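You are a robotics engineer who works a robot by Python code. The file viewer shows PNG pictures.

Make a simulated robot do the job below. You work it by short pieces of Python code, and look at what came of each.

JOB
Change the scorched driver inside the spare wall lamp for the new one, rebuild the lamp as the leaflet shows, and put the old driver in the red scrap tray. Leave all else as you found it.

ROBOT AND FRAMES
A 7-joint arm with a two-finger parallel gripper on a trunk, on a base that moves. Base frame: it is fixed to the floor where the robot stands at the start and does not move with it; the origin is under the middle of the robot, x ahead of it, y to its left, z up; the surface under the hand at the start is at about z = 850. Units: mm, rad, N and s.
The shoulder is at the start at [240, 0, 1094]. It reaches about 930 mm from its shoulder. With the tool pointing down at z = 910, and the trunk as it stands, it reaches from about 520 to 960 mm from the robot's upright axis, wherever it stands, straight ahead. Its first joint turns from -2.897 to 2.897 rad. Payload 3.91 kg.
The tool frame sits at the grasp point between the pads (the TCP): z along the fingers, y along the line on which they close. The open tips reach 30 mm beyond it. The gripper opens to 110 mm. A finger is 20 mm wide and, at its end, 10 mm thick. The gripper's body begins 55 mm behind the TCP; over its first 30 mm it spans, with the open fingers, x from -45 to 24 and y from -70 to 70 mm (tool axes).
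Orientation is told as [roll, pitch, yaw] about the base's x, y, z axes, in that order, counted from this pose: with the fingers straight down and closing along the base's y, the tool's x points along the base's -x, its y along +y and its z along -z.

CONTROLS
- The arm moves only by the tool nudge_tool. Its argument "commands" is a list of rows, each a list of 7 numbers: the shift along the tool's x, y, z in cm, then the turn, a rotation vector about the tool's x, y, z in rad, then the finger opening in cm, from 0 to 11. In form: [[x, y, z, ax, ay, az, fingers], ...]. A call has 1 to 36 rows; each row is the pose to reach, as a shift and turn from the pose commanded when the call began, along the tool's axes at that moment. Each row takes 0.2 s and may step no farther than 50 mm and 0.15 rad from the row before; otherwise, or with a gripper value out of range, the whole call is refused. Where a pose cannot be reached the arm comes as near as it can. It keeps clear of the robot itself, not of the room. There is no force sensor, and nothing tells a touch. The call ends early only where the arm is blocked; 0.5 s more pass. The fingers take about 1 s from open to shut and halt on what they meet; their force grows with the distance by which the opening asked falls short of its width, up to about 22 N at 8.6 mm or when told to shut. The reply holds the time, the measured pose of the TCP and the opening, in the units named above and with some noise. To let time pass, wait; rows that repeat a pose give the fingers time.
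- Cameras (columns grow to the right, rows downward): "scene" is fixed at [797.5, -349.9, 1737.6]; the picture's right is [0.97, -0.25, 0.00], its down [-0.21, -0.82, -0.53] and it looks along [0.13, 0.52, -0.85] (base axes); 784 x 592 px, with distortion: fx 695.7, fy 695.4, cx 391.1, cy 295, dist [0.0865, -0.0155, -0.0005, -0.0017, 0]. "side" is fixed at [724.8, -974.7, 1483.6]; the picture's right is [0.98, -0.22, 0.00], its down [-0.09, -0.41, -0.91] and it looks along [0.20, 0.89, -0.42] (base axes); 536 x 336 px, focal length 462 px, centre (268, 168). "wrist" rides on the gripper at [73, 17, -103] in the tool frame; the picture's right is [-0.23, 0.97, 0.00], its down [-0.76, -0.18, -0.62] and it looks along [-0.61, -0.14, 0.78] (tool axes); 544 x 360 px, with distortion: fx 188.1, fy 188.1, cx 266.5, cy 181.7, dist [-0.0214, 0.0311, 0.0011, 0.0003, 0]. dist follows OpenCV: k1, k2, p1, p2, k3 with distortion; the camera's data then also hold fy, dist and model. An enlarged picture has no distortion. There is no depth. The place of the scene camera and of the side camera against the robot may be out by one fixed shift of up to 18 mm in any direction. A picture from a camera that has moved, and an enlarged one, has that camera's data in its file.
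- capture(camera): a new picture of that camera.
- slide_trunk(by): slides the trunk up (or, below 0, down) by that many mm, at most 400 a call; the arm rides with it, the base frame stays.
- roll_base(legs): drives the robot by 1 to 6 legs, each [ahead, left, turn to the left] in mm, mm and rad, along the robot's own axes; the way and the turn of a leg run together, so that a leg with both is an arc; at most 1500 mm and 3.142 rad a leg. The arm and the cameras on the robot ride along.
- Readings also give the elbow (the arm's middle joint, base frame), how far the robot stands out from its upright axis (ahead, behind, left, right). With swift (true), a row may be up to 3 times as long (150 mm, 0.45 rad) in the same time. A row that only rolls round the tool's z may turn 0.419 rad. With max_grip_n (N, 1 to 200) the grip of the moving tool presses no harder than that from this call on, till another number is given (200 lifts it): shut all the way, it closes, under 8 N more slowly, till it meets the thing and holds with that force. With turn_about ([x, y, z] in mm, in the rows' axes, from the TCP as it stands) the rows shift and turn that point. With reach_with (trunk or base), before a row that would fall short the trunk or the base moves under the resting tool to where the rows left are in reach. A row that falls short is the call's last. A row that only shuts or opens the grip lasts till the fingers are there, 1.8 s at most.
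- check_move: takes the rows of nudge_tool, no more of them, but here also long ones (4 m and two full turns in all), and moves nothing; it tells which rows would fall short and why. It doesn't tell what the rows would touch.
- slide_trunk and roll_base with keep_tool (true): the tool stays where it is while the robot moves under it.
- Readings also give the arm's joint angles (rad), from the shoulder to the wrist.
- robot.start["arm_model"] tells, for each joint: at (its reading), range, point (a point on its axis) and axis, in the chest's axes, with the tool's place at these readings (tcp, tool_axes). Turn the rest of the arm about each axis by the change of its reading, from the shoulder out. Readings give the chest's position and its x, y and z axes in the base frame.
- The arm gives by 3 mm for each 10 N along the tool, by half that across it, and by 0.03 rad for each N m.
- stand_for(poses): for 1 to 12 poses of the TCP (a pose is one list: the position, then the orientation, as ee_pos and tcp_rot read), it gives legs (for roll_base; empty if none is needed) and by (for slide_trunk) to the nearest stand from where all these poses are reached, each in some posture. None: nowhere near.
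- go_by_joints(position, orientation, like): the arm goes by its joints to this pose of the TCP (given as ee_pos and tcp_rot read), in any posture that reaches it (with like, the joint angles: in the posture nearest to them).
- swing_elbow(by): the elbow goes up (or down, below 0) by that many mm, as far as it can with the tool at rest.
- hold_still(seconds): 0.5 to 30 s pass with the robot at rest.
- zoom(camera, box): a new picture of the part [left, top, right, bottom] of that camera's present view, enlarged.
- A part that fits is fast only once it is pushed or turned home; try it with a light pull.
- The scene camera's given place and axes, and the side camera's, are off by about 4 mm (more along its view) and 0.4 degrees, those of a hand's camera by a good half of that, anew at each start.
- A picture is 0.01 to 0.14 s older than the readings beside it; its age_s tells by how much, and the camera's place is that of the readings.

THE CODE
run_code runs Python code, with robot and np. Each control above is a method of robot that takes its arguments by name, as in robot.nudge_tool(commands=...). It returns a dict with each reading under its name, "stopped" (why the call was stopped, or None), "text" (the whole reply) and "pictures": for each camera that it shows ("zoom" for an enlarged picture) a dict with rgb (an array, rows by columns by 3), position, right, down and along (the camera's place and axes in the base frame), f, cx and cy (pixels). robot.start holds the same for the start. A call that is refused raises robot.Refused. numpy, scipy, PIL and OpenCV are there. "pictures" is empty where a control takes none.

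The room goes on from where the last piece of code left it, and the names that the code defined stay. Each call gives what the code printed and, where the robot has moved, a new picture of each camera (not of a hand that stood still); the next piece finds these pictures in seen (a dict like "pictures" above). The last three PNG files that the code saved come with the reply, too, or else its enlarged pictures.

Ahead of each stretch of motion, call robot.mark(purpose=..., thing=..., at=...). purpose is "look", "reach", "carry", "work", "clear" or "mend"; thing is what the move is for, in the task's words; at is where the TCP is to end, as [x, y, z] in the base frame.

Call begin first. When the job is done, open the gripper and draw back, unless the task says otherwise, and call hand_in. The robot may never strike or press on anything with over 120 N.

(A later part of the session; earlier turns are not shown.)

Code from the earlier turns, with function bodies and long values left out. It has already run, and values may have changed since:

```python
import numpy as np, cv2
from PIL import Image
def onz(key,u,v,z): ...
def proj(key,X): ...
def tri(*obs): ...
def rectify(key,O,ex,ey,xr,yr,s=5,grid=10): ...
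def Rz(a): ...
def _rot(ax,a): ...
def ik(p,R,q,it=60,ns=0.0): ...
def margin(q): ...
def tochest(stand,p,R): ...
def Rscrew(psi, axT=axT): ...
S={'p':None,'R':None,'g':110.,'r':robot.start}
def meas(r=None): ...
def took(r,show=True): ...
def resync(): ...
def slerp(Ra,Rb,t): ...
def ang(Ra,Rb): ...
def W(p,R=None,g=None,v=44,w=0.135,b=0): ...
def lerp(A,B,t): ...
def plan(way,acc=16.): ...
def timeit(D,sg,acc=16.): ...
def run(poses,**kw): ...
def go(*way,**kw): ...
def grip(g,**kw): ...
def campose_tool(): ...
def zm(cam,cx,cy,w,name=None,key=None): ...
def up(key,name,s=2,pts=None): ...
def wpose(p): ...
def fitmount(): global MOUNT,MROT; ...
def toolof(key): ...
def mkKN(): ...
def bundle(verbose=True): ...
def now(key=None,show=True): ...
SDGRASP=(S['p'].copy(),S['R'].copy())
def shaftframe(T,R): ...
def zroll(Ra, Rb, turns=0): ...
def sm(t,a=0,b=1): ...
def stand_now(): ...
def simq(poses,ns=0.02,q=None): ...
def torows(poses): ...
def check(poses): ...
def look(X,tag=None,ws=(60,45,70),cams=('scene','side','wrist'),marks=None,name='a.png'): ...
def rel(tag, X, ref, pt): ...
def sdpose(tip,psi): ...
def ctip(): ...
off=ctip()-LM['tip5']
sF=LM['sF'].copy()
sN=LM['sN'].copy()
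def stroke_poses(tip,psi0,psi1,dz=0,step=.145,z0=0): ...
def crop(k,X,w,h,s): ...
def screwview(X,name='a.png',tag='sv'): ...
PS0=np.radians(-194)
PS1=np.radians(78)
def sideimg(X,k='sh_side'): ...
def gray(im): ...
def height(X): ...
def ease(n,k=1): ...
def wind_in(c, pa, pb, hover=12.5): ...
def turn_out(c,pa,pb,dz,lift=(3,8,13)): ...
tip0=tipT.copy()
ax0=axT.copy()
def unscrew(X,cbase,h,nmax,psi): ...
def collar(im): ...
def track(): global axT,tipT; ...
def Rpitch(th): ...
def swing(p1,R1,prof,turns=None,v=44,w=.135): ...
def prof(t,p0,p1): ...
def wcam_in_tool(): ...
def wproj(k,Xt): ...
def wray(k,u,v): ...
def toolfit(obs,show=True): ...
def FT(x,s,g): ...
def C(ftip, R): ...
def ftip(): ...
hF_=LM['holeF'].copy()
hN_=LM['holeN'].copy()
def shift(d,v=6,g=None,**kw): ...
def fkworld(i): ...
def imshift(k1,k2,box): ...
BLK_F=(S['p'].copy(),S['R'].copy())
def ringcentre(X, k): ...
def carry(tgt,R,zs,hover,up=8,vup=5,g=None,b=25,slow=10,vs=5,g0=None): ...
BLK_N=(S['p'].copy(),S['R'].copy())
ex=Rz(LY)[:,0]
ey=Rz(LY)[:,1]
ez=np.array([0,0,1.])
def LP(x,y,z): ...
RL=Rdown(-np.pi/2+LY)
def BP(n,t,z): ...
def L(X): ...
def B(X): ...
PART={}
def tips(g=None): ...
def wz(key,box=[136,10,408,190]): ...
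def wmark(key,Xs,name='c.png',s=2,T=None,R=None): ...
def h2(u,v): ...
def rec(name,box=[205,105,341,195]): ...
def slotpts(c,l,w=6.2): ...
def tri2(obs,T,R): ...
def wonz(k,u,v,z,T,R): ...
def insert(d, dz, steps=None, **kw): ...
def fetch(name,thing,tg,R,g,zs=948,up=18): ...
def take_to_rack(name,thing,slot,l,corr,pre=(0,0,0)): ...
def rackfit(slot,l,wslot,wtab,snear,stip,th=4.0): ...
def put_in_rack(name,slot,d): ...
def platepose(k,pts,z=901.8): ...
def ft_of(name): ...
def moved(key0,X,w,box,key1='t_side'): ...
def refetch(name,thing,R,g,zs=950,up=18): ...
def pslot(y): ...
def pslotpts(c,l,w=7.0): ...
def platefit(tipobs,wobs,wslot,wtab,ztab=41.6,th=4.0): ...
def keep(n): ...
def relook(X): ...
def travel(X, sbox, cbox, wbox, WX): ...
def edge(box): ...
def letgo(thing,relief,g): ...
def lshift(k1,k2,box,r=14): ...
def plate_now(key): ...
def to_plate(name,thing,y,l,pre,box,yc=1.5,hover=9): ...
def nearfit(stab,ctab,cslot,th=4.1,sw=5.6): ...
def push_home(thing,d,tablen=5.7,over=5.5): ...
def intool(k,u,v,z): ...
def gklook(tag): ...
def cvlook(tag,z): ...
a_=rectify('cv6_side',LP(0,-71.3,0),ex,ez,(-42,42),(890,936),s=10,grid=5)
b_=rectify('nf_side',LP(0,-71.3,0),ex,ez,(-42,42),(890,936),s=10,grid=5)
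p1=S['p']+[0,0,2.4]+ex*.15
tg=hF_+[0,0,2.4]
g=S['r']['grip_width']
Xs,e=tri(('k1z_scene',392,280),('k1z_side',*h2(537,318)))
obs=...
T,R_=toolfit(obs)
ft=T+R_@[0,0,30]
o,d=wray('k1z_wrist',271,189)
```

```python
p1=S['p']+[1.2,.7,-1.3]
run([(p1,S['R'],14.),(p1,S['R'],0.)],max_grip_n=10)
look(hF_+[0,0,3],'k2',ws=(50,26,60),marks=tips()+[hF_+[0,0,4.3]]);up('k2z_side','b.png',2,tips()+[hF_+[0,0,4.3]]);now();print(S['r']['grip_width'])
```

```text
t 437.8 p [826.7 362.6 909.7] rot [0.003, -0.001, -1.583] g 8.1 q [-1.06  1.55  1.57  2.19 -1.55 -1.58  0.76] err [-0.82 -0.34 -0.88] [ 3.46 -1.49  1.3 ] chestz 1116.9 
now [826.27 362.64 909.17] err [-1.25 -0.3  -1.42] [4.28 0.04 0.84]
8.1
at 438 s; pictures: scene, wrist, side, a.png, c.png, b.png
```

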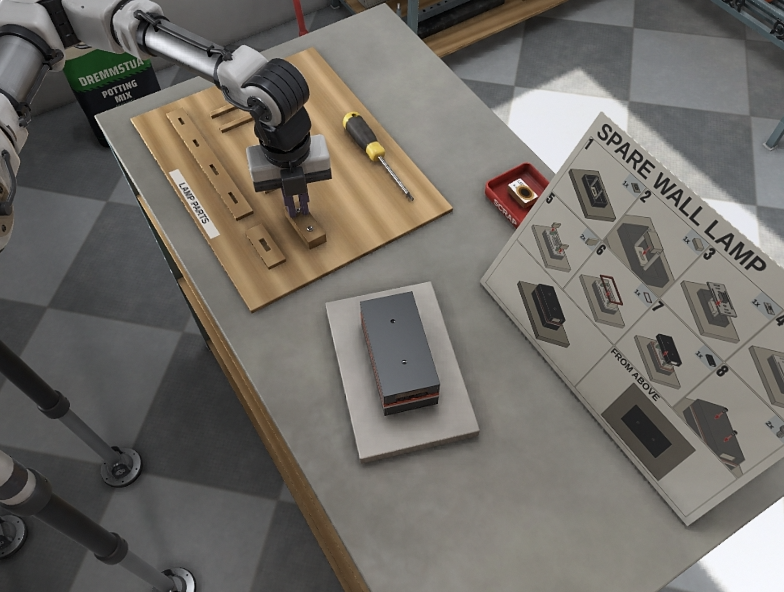

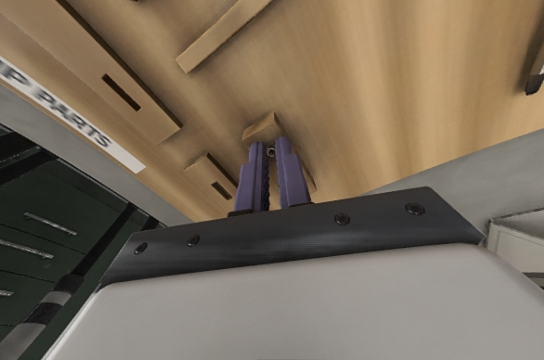

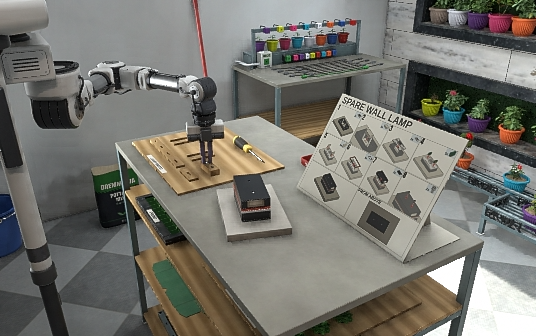

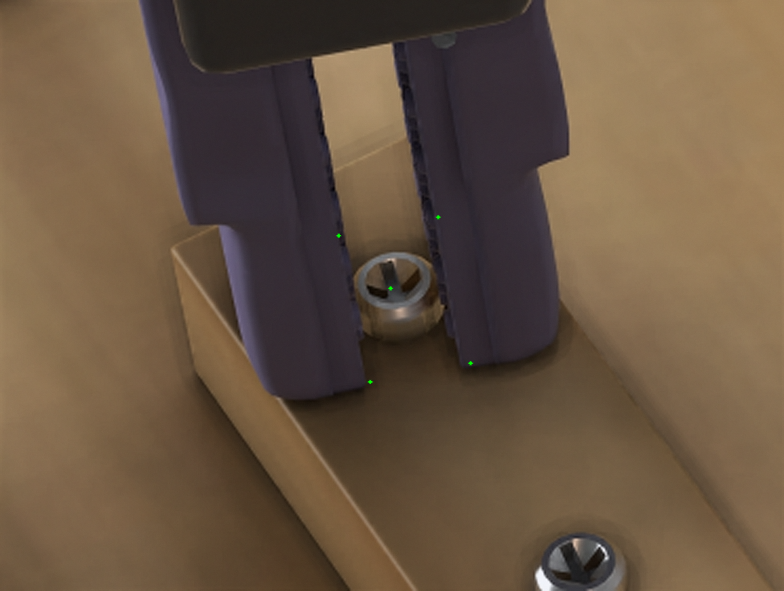

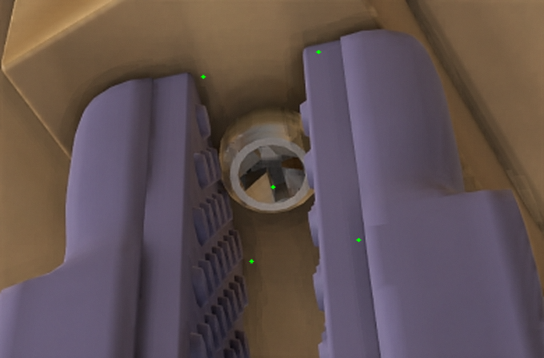

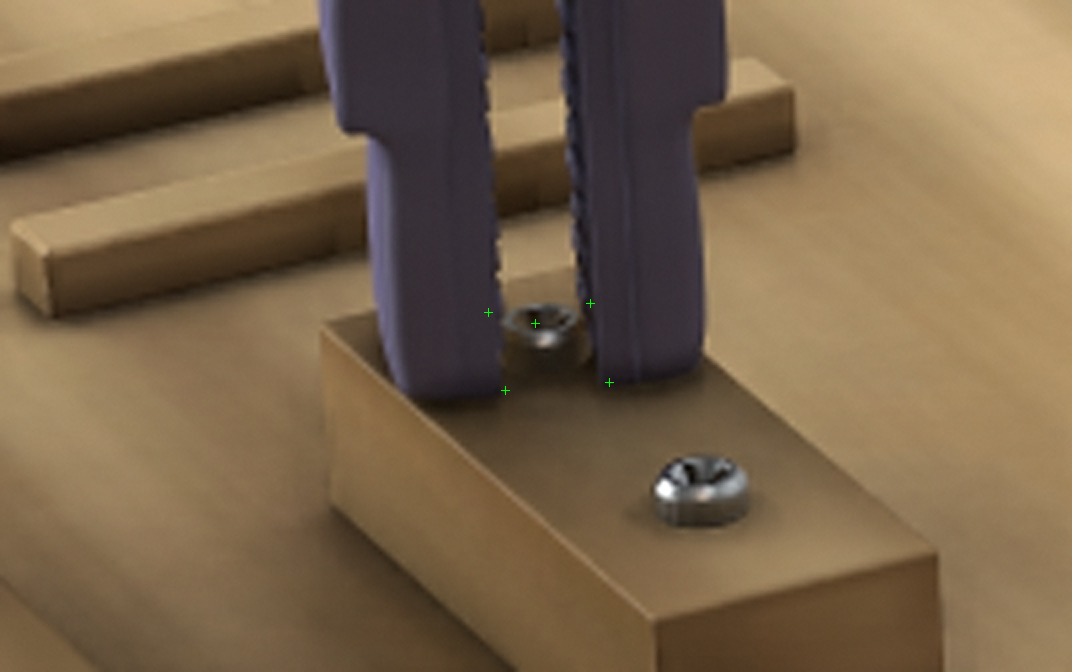

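```python
HF=LP(-0.05,30.9,931.3);HN=LP(-0.15,-31.45,931.3)
tg=HF+[0,0,4.8]+ey*.8+ex*.3
robot.mark(purpose='carry',thing='far screw to its hole in the cover',at=C(tg,RL)[0].tolist())
run(carry(tg,RL,965,6.5,up=10,vup=4,slow=10,vs=5,b=16))
def sclook(tag,H):
    look(H+[0,0,6],tag,ws=(50,24,60));up(tag+'z_side','b.png',2,[H]);up(tag+'z_wrist','c.png',2);up(tag+'z_scene','a.png',1,[H]);now()
sclook('k3',HF);print(S['r']['grip_width'])
```

```text
t 441.4 p [912.6 104.3 973.9] rot [0.003, -0.001, -1.583] g 8.0 q [-0.3   1.69  1.51  1.84 -1.7  -1.59  0.34] err [-0.76 -0.85 -0.4 ] [ 3.46 -1.49  1.3 ] chestz 1120.7 
now [913.04 103.64 972.8 ] err [-0.32 -1.51 -1.5 ] [4.24 0.66 1.47]
8.0
at 441 s; pictures: scene, wrist, side, b.png, c.png, a.png
```

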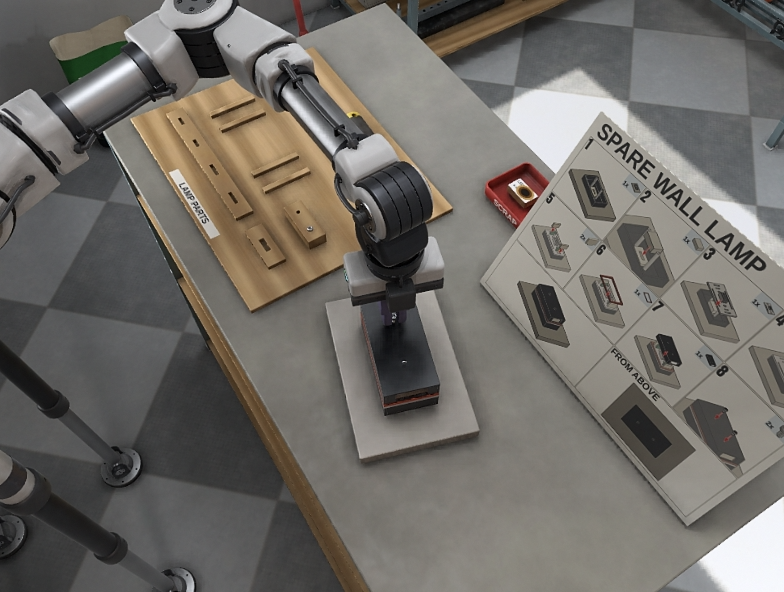

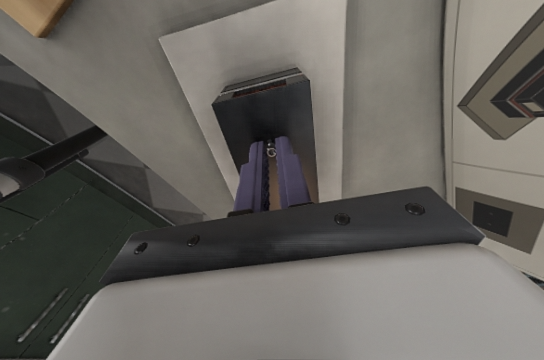

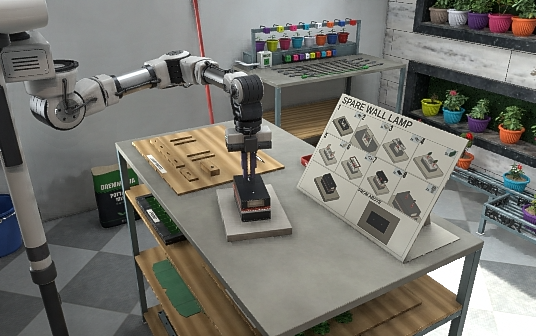

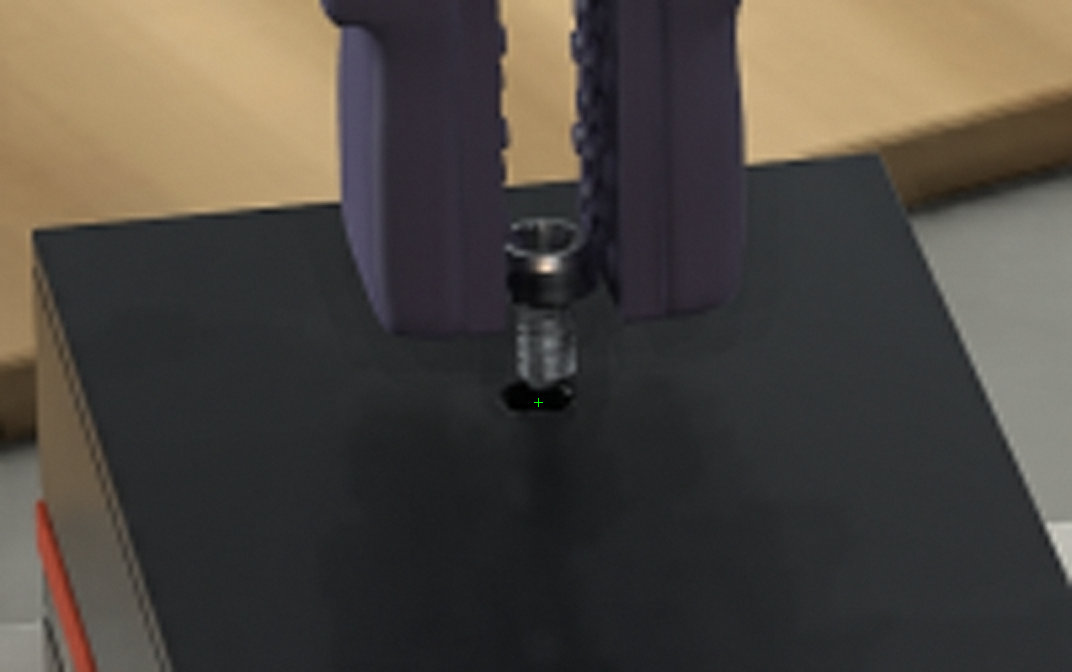

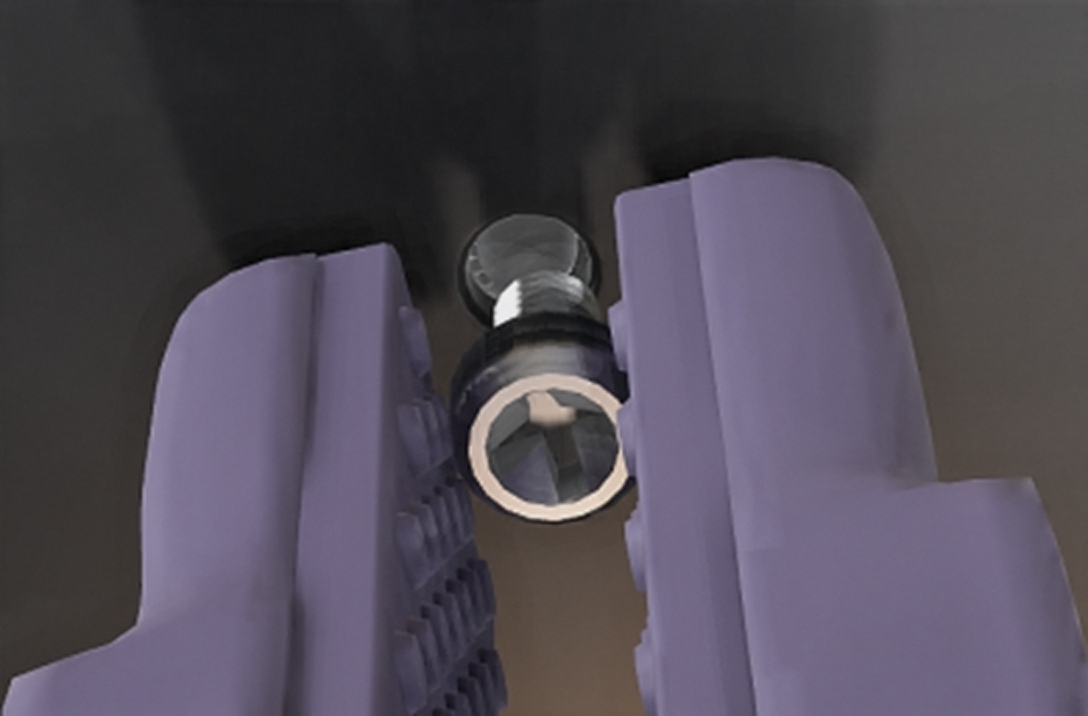

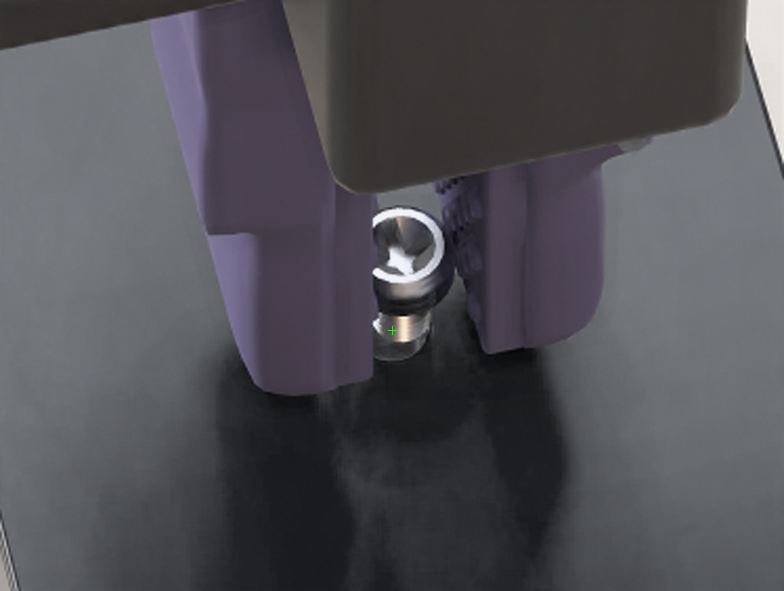

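```python
def screwoff(tag,H,scene,side,wrist,hscene,hside,hwrist):
    out=[]
    for cams in (('scene','side'),('side','wrist'),('scene','side','wrist')):
        pt={'scene':scene,'side':h2(*side),'wrist':h2(*wrist)};ref={'scene':hscene,'side':h2(*hside),'wrist':h2(*hwrist)}
        x,e=rel(tag,H,{c:ref[c] for c in cams if ref[c] is not None},{c:pt[c] for c in cams});print(cams,(x-H).round(2),e);out.append(x-H)
    return out
o_=screwoff('k3',HF,(405,245),(545,237),(551,447),(392,330),(537,397),(528,274))
print(proj('k3z_scene',HF),(proj('k3z_side',HF)+.5)*2-.5,(proj('k3z_wrist',HF)+.5)*2-.5)
```

```text
('scene', 'side') [ 0.85 -0.63 14.96] [0.06, 0.06]
('side', 'wrist') [ 0.63 -0.81 15.05] [0.13, 0.13]
('scene', 'side', 'wrist') [ 0.72 -0.76 15.09] [0.17, 0.08, 0.21]
[392.11 330.32] [537.71 401.57] [541.23 298.23]
at 441 s; pictures: none, as the robot has not moved
```

```python
p0=S['p'].copy();c=np.array([-.7,.65,0])
run([(p0+c*.8-[0,0,.6],S['R'],0.),(p0+c-[0,0,2.0],S['R'],0.)])
sclook('k4',HF)
s1=lshift('k3z_scene','k4z_scene',(375,205,455,300),40)[0];s2=lshift('k3z_side','k4z_side',(250,105,296,160),30)[0];print(s1,s2)
x,e=rel('k4',HF,{'scene':(392,330),'side':h2(537,397)},{'scene':np.array([405,245])+s1,'side':np.array(h2(545,237))+s2});print(x-HF,e)
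```

```text
t 442.3 p [911.5 104.6 969.7] rot [0.003, -0.001, -1.583] g 8.0 q [-0.3   1.69  1.52  1.85 -1.7  -1.59  0.34] err [-1.16 -1.2  -2.6 ] [ 3.46 -1.49  1.3 ] chestz 1120.7 
now [911.88 104.72 970.14] err [-0.78 -1.08 -2.16] [4.88 0.56 0.71]
[-13.5   12.82] [-6.56 13.03]
[-0.19 -0.14 12.44] [0.06, 0.06]
at 442 s; pictures: scene, wrist, side, b.png, c.png, a.png
```

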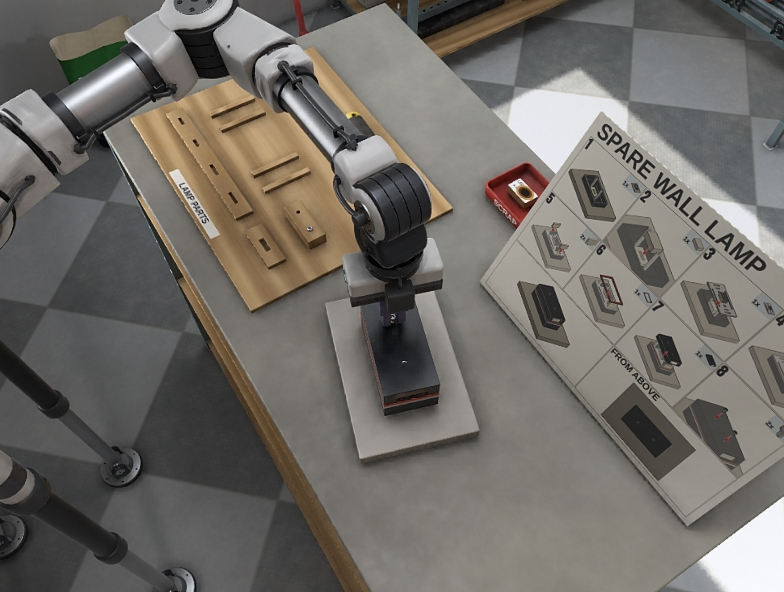

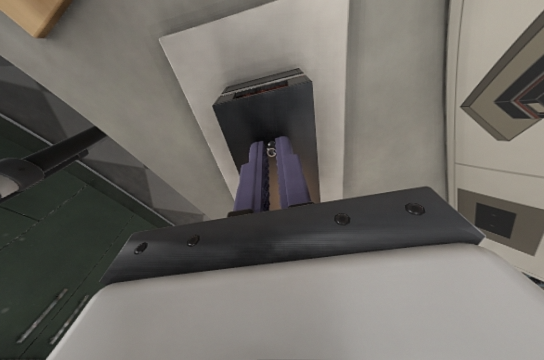

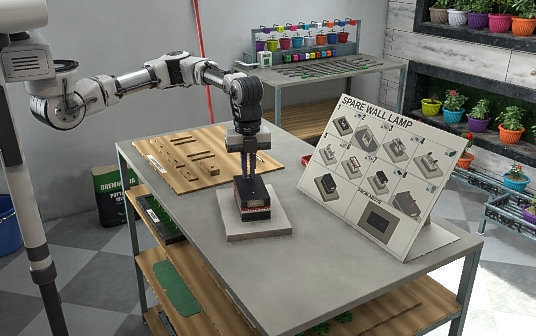

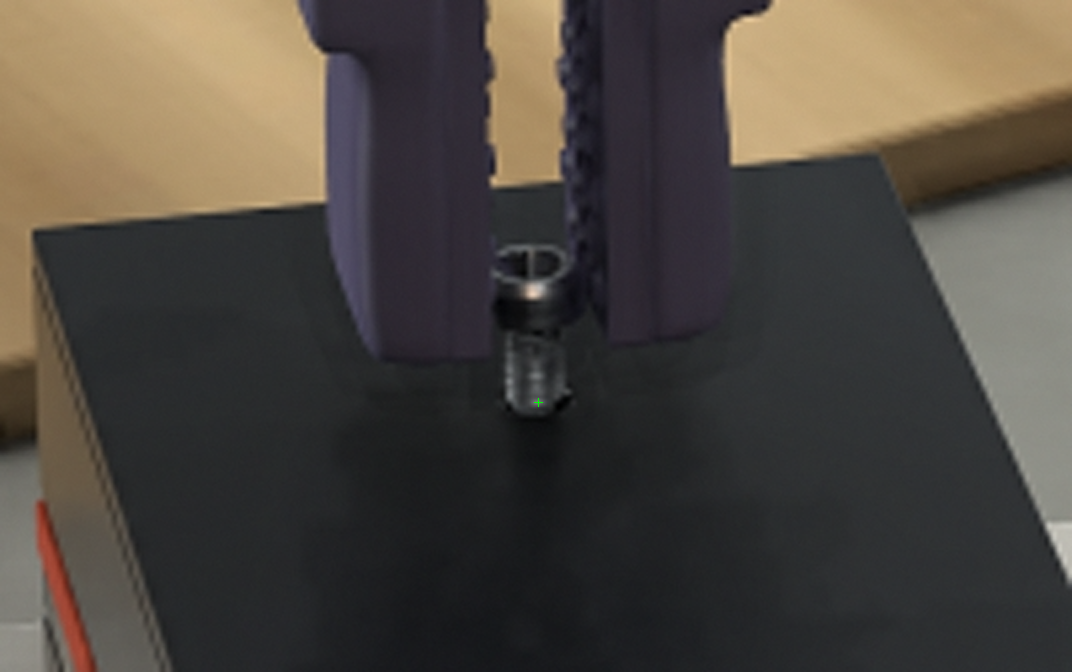

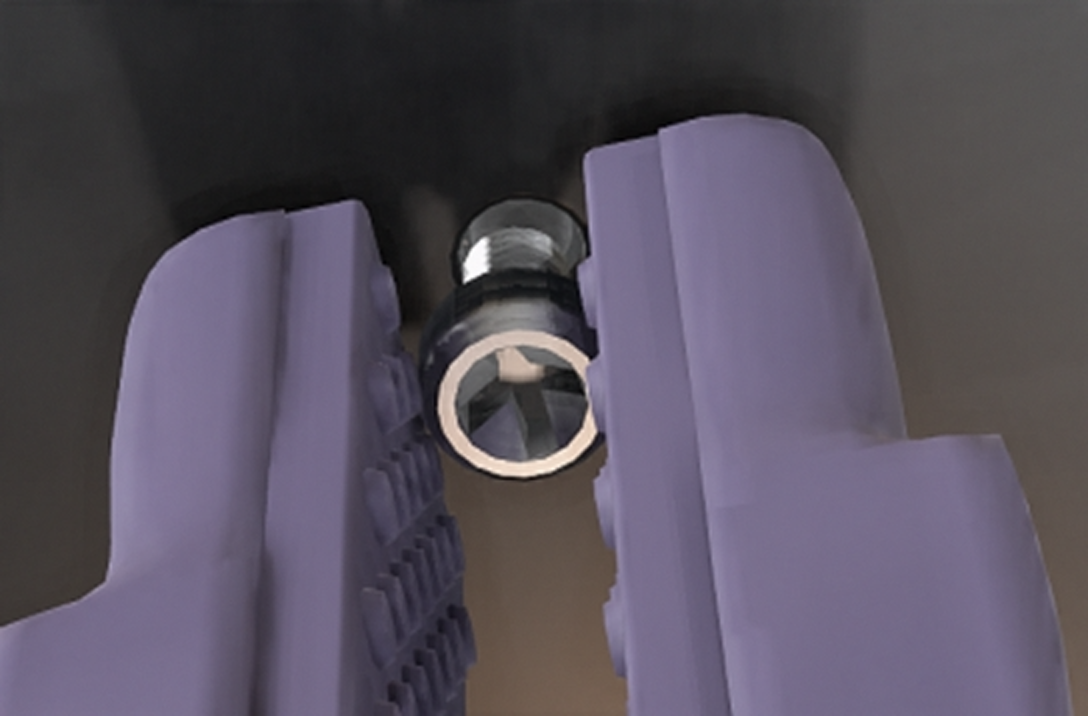

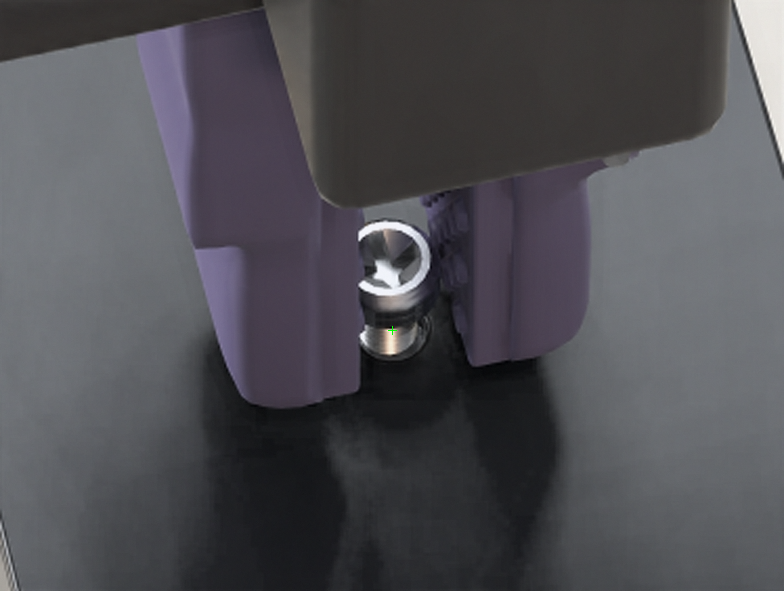

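```python
p0=S['p'].copy();c=np.array([.15,.1,0])
run([(p0+c-[0,0,z],S['R'],0.) for z in(1.2,2.6,3.9,4.8)])
sclook('k5',HF)
s1=lshift('k3z_scene','k5z_scene',(375,205,455,300),60)[0];s2=lshift('k3z_side','k5z_side',(250,105,296,160),50)[0];print(s1,s2)
x,e=rel('k5',HF,{'scene':(392,330),'side':h2(537,397)},{'scene':np.array([405,245])+s1,'side':np.array(h2(545,237))+s2});print(x-HF,e)
print(height(sF)[:3]);print(S['r']['joint angles'],robot.start['arm_model'])
```

```text
t 443.2 p [911.6 104.9 966.3] rot [0.005, 0.001, -1.583] g 8.1 q [-0.3   1.68  1.52  1.85 -1.69 -1.58  0.34] err [-1.21 -1.   -1.2 ] [ 5.44 -3.51  1.31] chestz 1120.7 
now [912.37 104.35 966.43] err [-0.44 -1.55 -1.07] [ 6.13 -0.83  1.65]
[-9.68 35.42] [-3.85 36.36]
[0.25 0.19 7.95] [0.06, 0.06]
(18.6, 0.6, 0.67)
[-0.3, 1.681, 1.524, 1.85, -1.686, -1.585, 0.34] {'at': [-1.64427, 1.63974, 1.16064, 1.53275, -1.62944, -1.982, 0.08482], 'range': [[-2.86234, 2.86234], [-1.15192, 2.16421], [-2.56563, 2.56563], [0.03491, 2.56563], [-2.86234, 2.86234], [-2.00713, 2.00713], [-3.00197, 3.00197]], 'point': [[100.0, 0.0, 100.0], [100.0, 0.0, 0.0], [92.1, 107.5, 7.4], [106.0, 359.6, 38.8], [207.4, 403.6, 86.8], [430.9, 422.6, 184.8], [431.0, 422.6, 114.8]], 'axis': [[0.0, 0.0, -1.0], [0.9973, 0.0734, 0.0], [-0.0732, 0.9949, 0.0689], [0.3931, 0.0923, -0.9149], [0.9131, 0.0777, 0.4002], [0.0848, -0.9964, 0.0], [0.0006, 0.0001, -1.0]], 'slides': [False, False, False, False, False, False, False], 'tcp': [431.0, 422.6, -20.2], 'tool_axes': [[-1.0, 0.0, -0.0006], [0.0, 1.0, 0.0001], [0.0006, 0.0001, -1.0]]}
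at 443 s; pictures: scene, wrist, side, b.png, c.png, a.png
```

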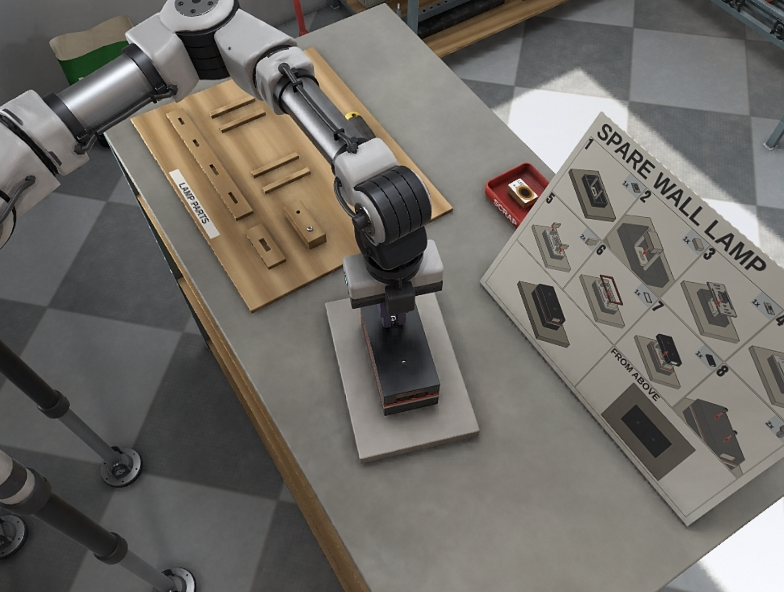

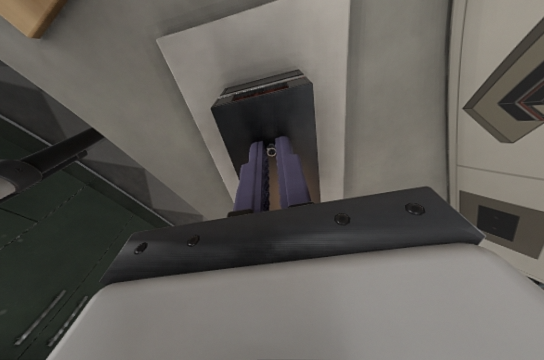

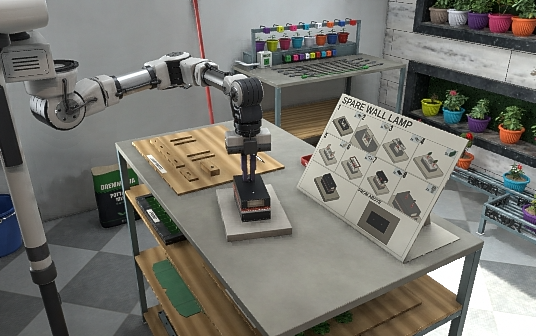

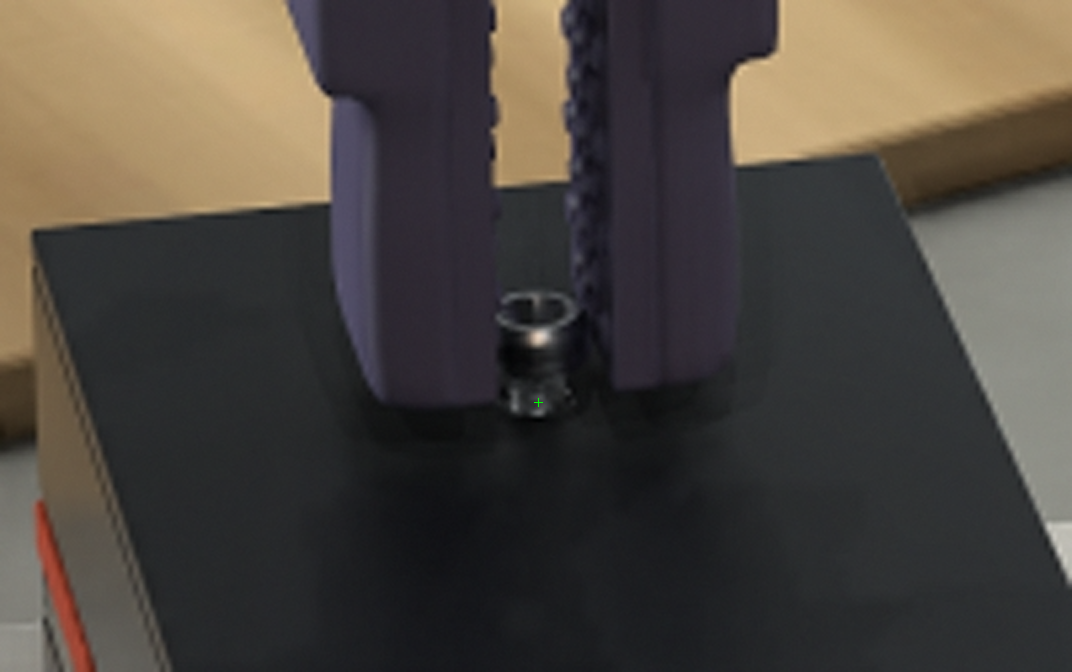

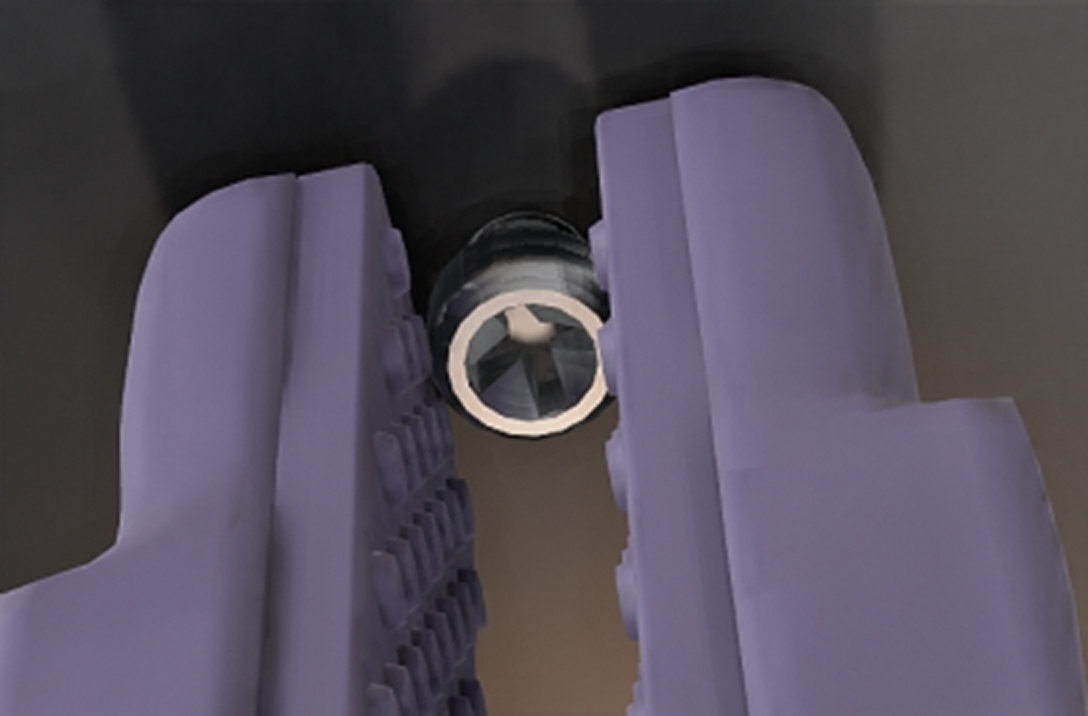

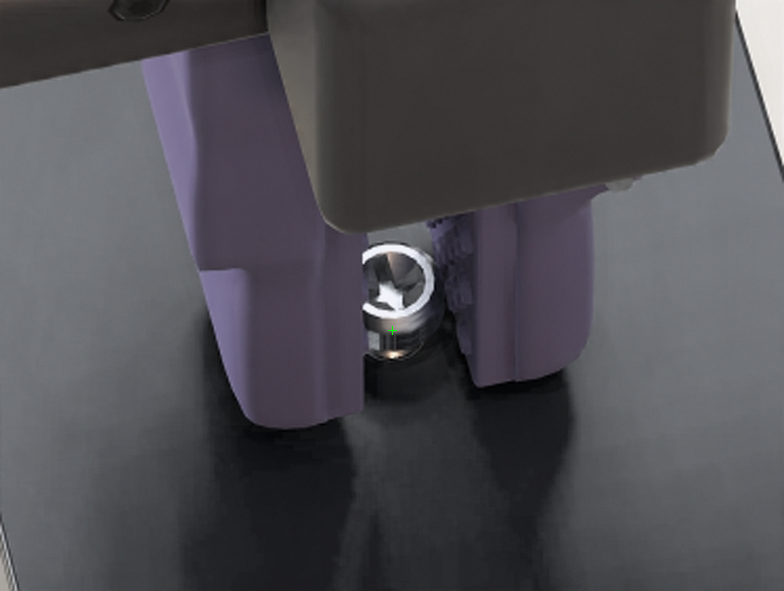

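```python
im0=screwview(sF+[0,0,3.7],None,'k5v')
robot.mark(purpose='work',thing='far screw: start it in its thread',at=(S['p']-[0,0,.5]).tolist())
def handstart(tot=2.4):
    p1=S['p']-[0,0,.6];R0_=S['R'].copy()
    a=[.12]+list(.12+(tot-.12)*np.cumsum([.24,.36,.4,.4,.4,.32,.16])/2.28)
    run([(p1,R0_@Rz(x),0.) for x in a])
handstart()
im1=screwview(sF+[0,0,3.4],None,'k6v');Image.fromarray(np.vstack([im0,im1])).save('a.png');now()
wz('r_wrist',[245,130,295,163]);up('r_wrist','c.png',1)
```

```text
t 445.2 p [910.9 105.4 966.7] rot [-0.002, 0.006, 2.298] g 7.7 q [-0.3   1.61  1.47  1.85 -1.64 -1.66  2.74] err [-1.91 -0.5  -0.2 ] [ 1.35 -3.99 -0.87] chestz 1118.3 
now [912.14 105.23 967.17] err [-0.67 -0.66  0.27] [ 1.82 -2.19 -2.29]
at 445 s; pictures: scene, wrist, side, a.png, c.png
```

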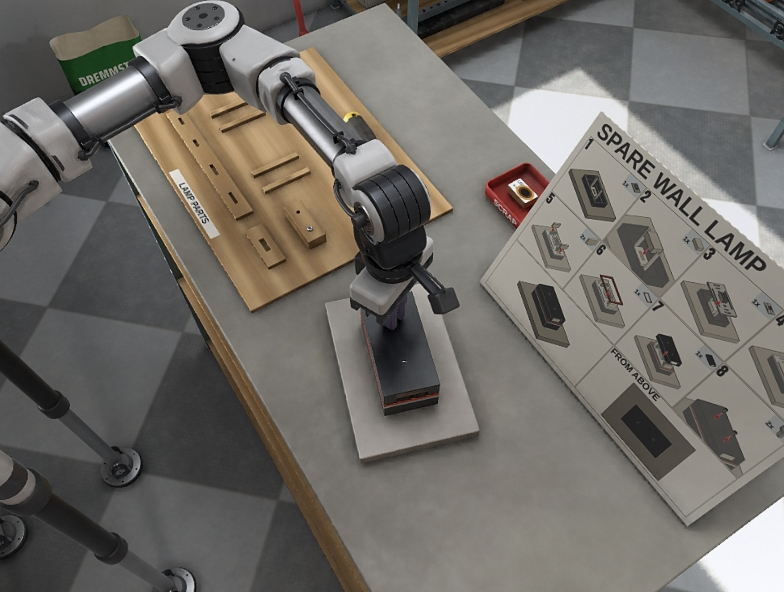

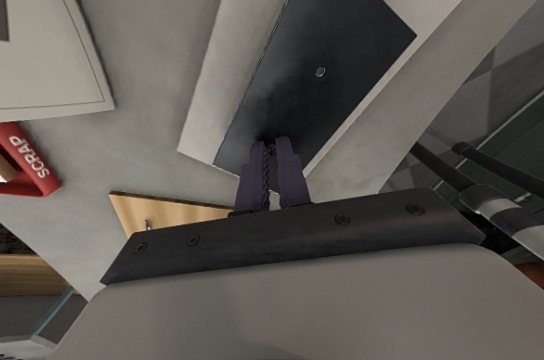

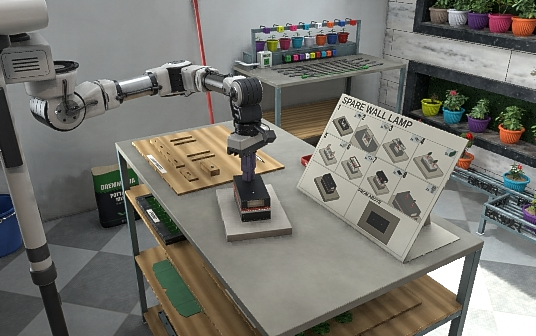

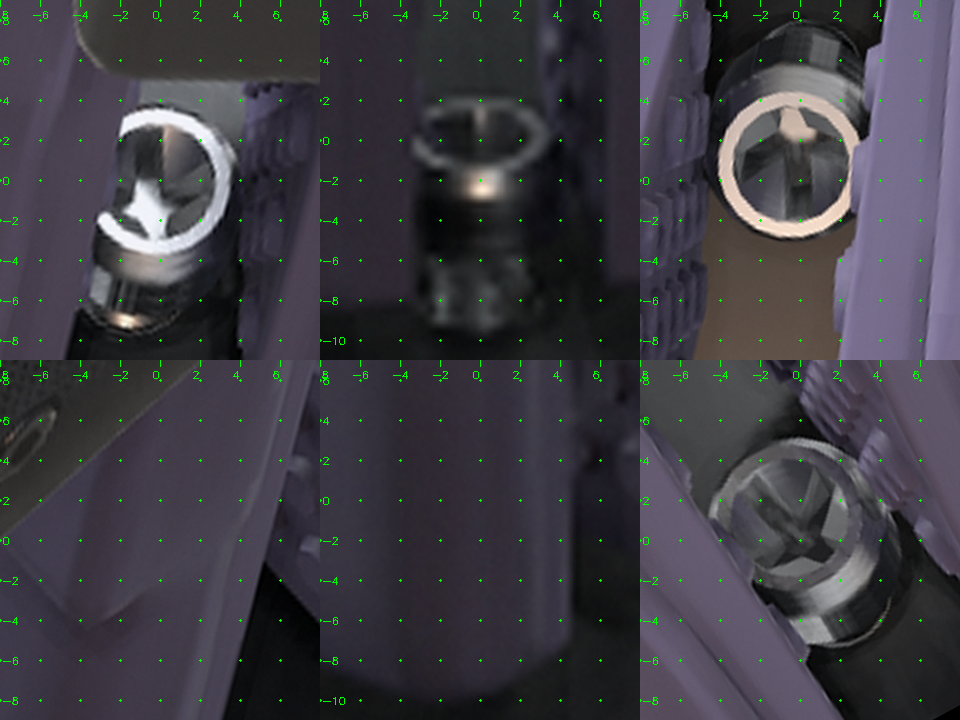

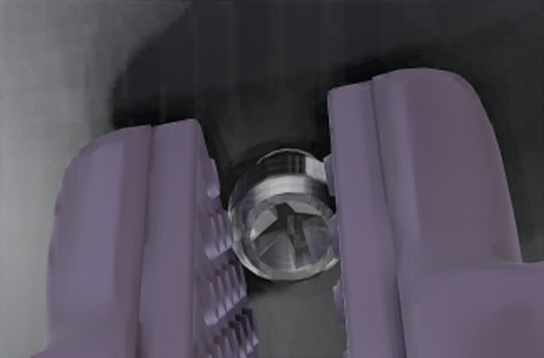

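```python
robot.mark(purpose='clear',thing='far screw',at=(S['p']+[0,0,25]).tolist())
run([(S['p']+[0,0,1.0],S['R'],20.)])
tg=hN_+[0.9,0.3,2.4]
robot.mark(purpose='reach',thing='near screw',at=C(tg,RL)[0].tolist())
run(carry(tg,RL,958,0,up=10,vup=10,slow=10,vs=5,b=14,g=20.))
look(hN_+[0,0,3],'m1',ws=(50,26,60),marks=tips()+[hN_+[0,0,4.3]]);up('m1z_side','b.png',2,tips()+[hN_+[0,0,4.3]]);now()
print(height(sF)[:3])
```

```text
t 445.9 p [910.8 105.3 966.3] rot [-0.002, 0.006, 2.296] g 19.8 q [-0.3   1.61  1.47  1.85 -1.64 -1.66  2.74] err [-2.01 -0.6  -1.6 ] [ 1.35 -3.99 -2.87] chestz 1118.2 
t 451.5 p [838.2 324.4 911.9] rot [0.001, -0.006, -1.584] g 19.8 q [-0.95  1.62  1.62  2.18 -1.58 -1.5   0.67] err [-1.59 -0.18  0.05] [-1.51  0.58  0.3 ] chestz 1126.2 
now [838.9  325.84 910.55] err [-0.89  1.26 -1.3 ] [ 0.66 -0.21  1.49]
(3.7, -0.1, 0.97)
at 452 s; pictures: scene, wrist, side, a.png, c.png, b.png
```

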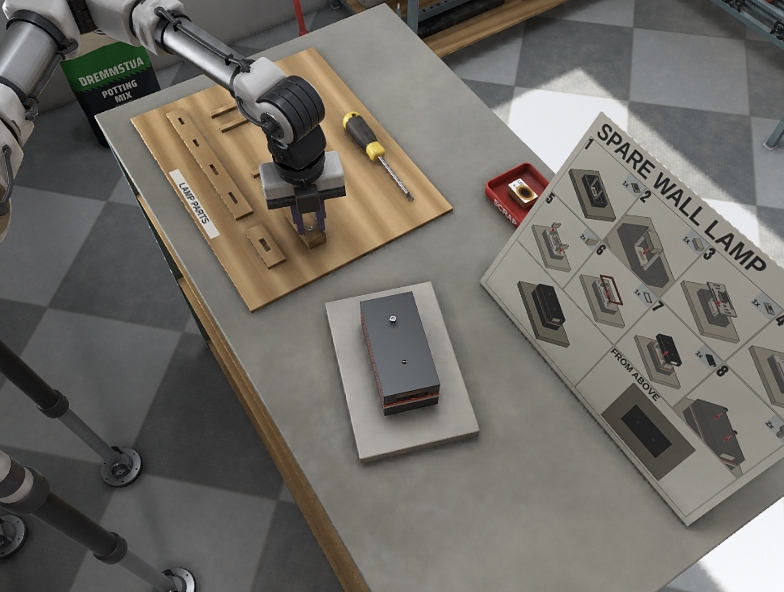

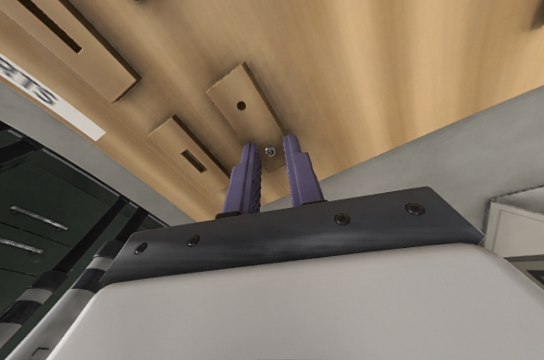

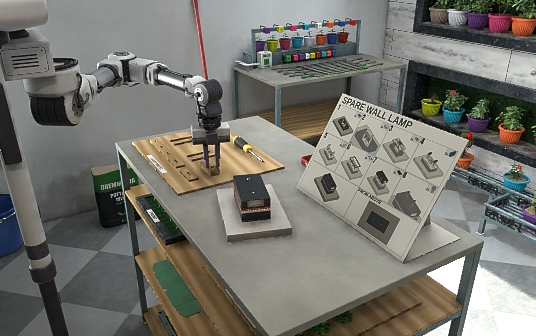

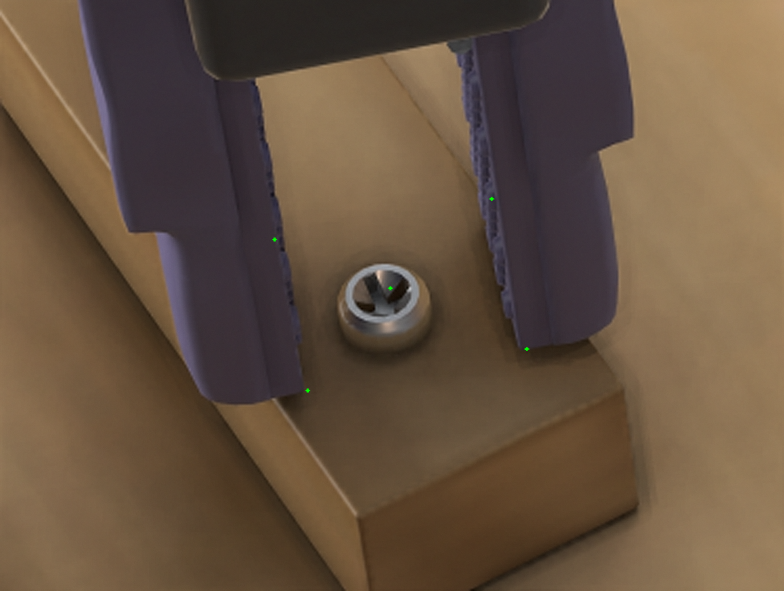

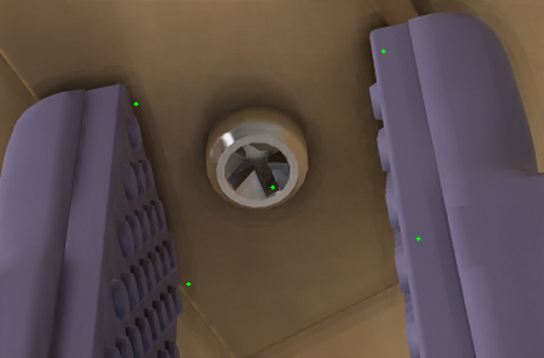

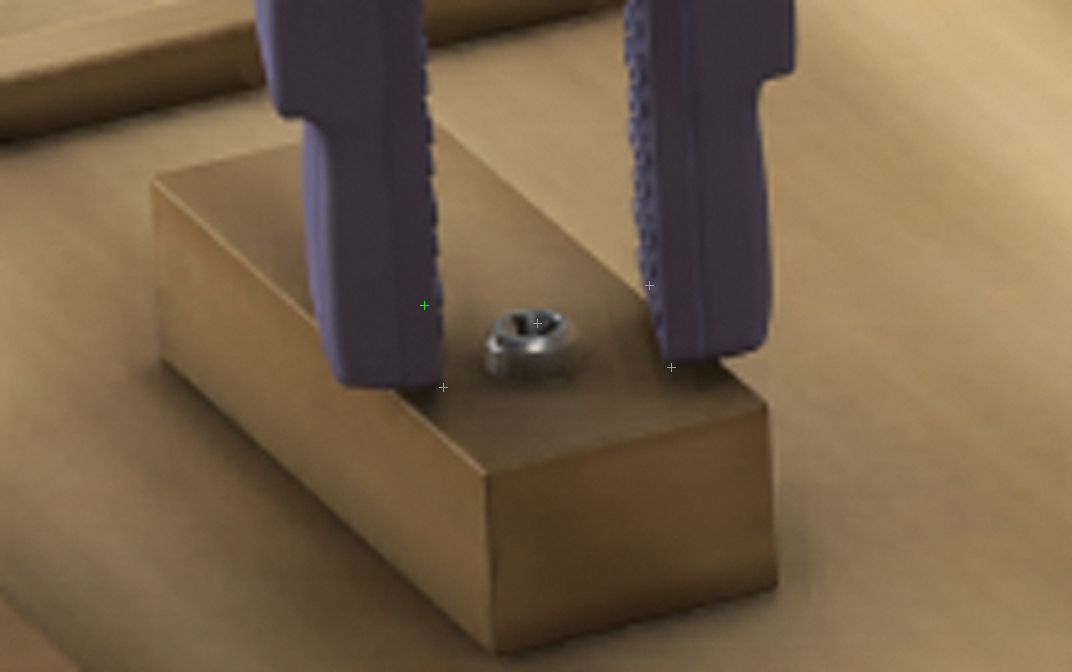

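```python
g=S['r']['grip_width']
Xs,e=tri(('m1z_scene',382,291),('m1z_side',*h2(529,323)));print('screw top',Xs,e)
obs=[('m1z_scene',302,391,FT(-1,-1,g)),('m1z_scene',521,348,FT(-1,1,g)),('m1z_side',*h2(441,385),FT(-1,-1,g)),('m1z_side',*h2(665,361),FT(-1,1,g)),('m1z_wrist',258,170,Xs)]
T,R_=toolfit(obs);ft=T+R_@[0,0,30];d=Xs-[0,0,4.3]-ft;print('ftip',ft,'to head base',d)
assert np.abs(d[:2]).max()<2.5 and -4<d[2]<-1
p1=S['p']+d+[0,0,.8]
run([(p1,S['R'],14.),(p1,S['R'],0.)],max_grip_n=10)
look(hN_+[0,0,3],'m2',ws=(50,26,60),marks=tips()+[hN_+[0,0,4.3]]);up('m2z_side','b.png',2,tips()+[hN_+[0,0,4.3]]);now();print(S['r']['grip_width'])
```

```text
screw top [837.86 323.27 882.32] [0.0, 0.0]
fit err [-0.74 -1.14 -0.93] [4.5 0.8 1.1] tip err [-0.76 -1.   -0.93] res [ 0.  -0.   0.1  0.1 -0.3 -0.2  0.1  0.2 -0.1  0.1]
ftip [839.07 323.44 880.92] to head base [-1.21 -0.17 -2.9 ]
t 452.6 p [837.9 324.4 909.7] rot [0.002, -0.004, -1.582] g 8.0 q [-0.95  1.61  1.62  2.19 -1.58 -1.5   0.66] err [-0.67 -0.01 -0.05] [ 0.47 -0.45  2.3 ] chestz 1126.2 
now [837.32 322.95 909.  ] err [-1.25 -1.46 -0.74] [-1.16 -0.25  2.96]
8.0
at 453 s; pictures: scene, wrist, side, a.png, c.png, b.png
```

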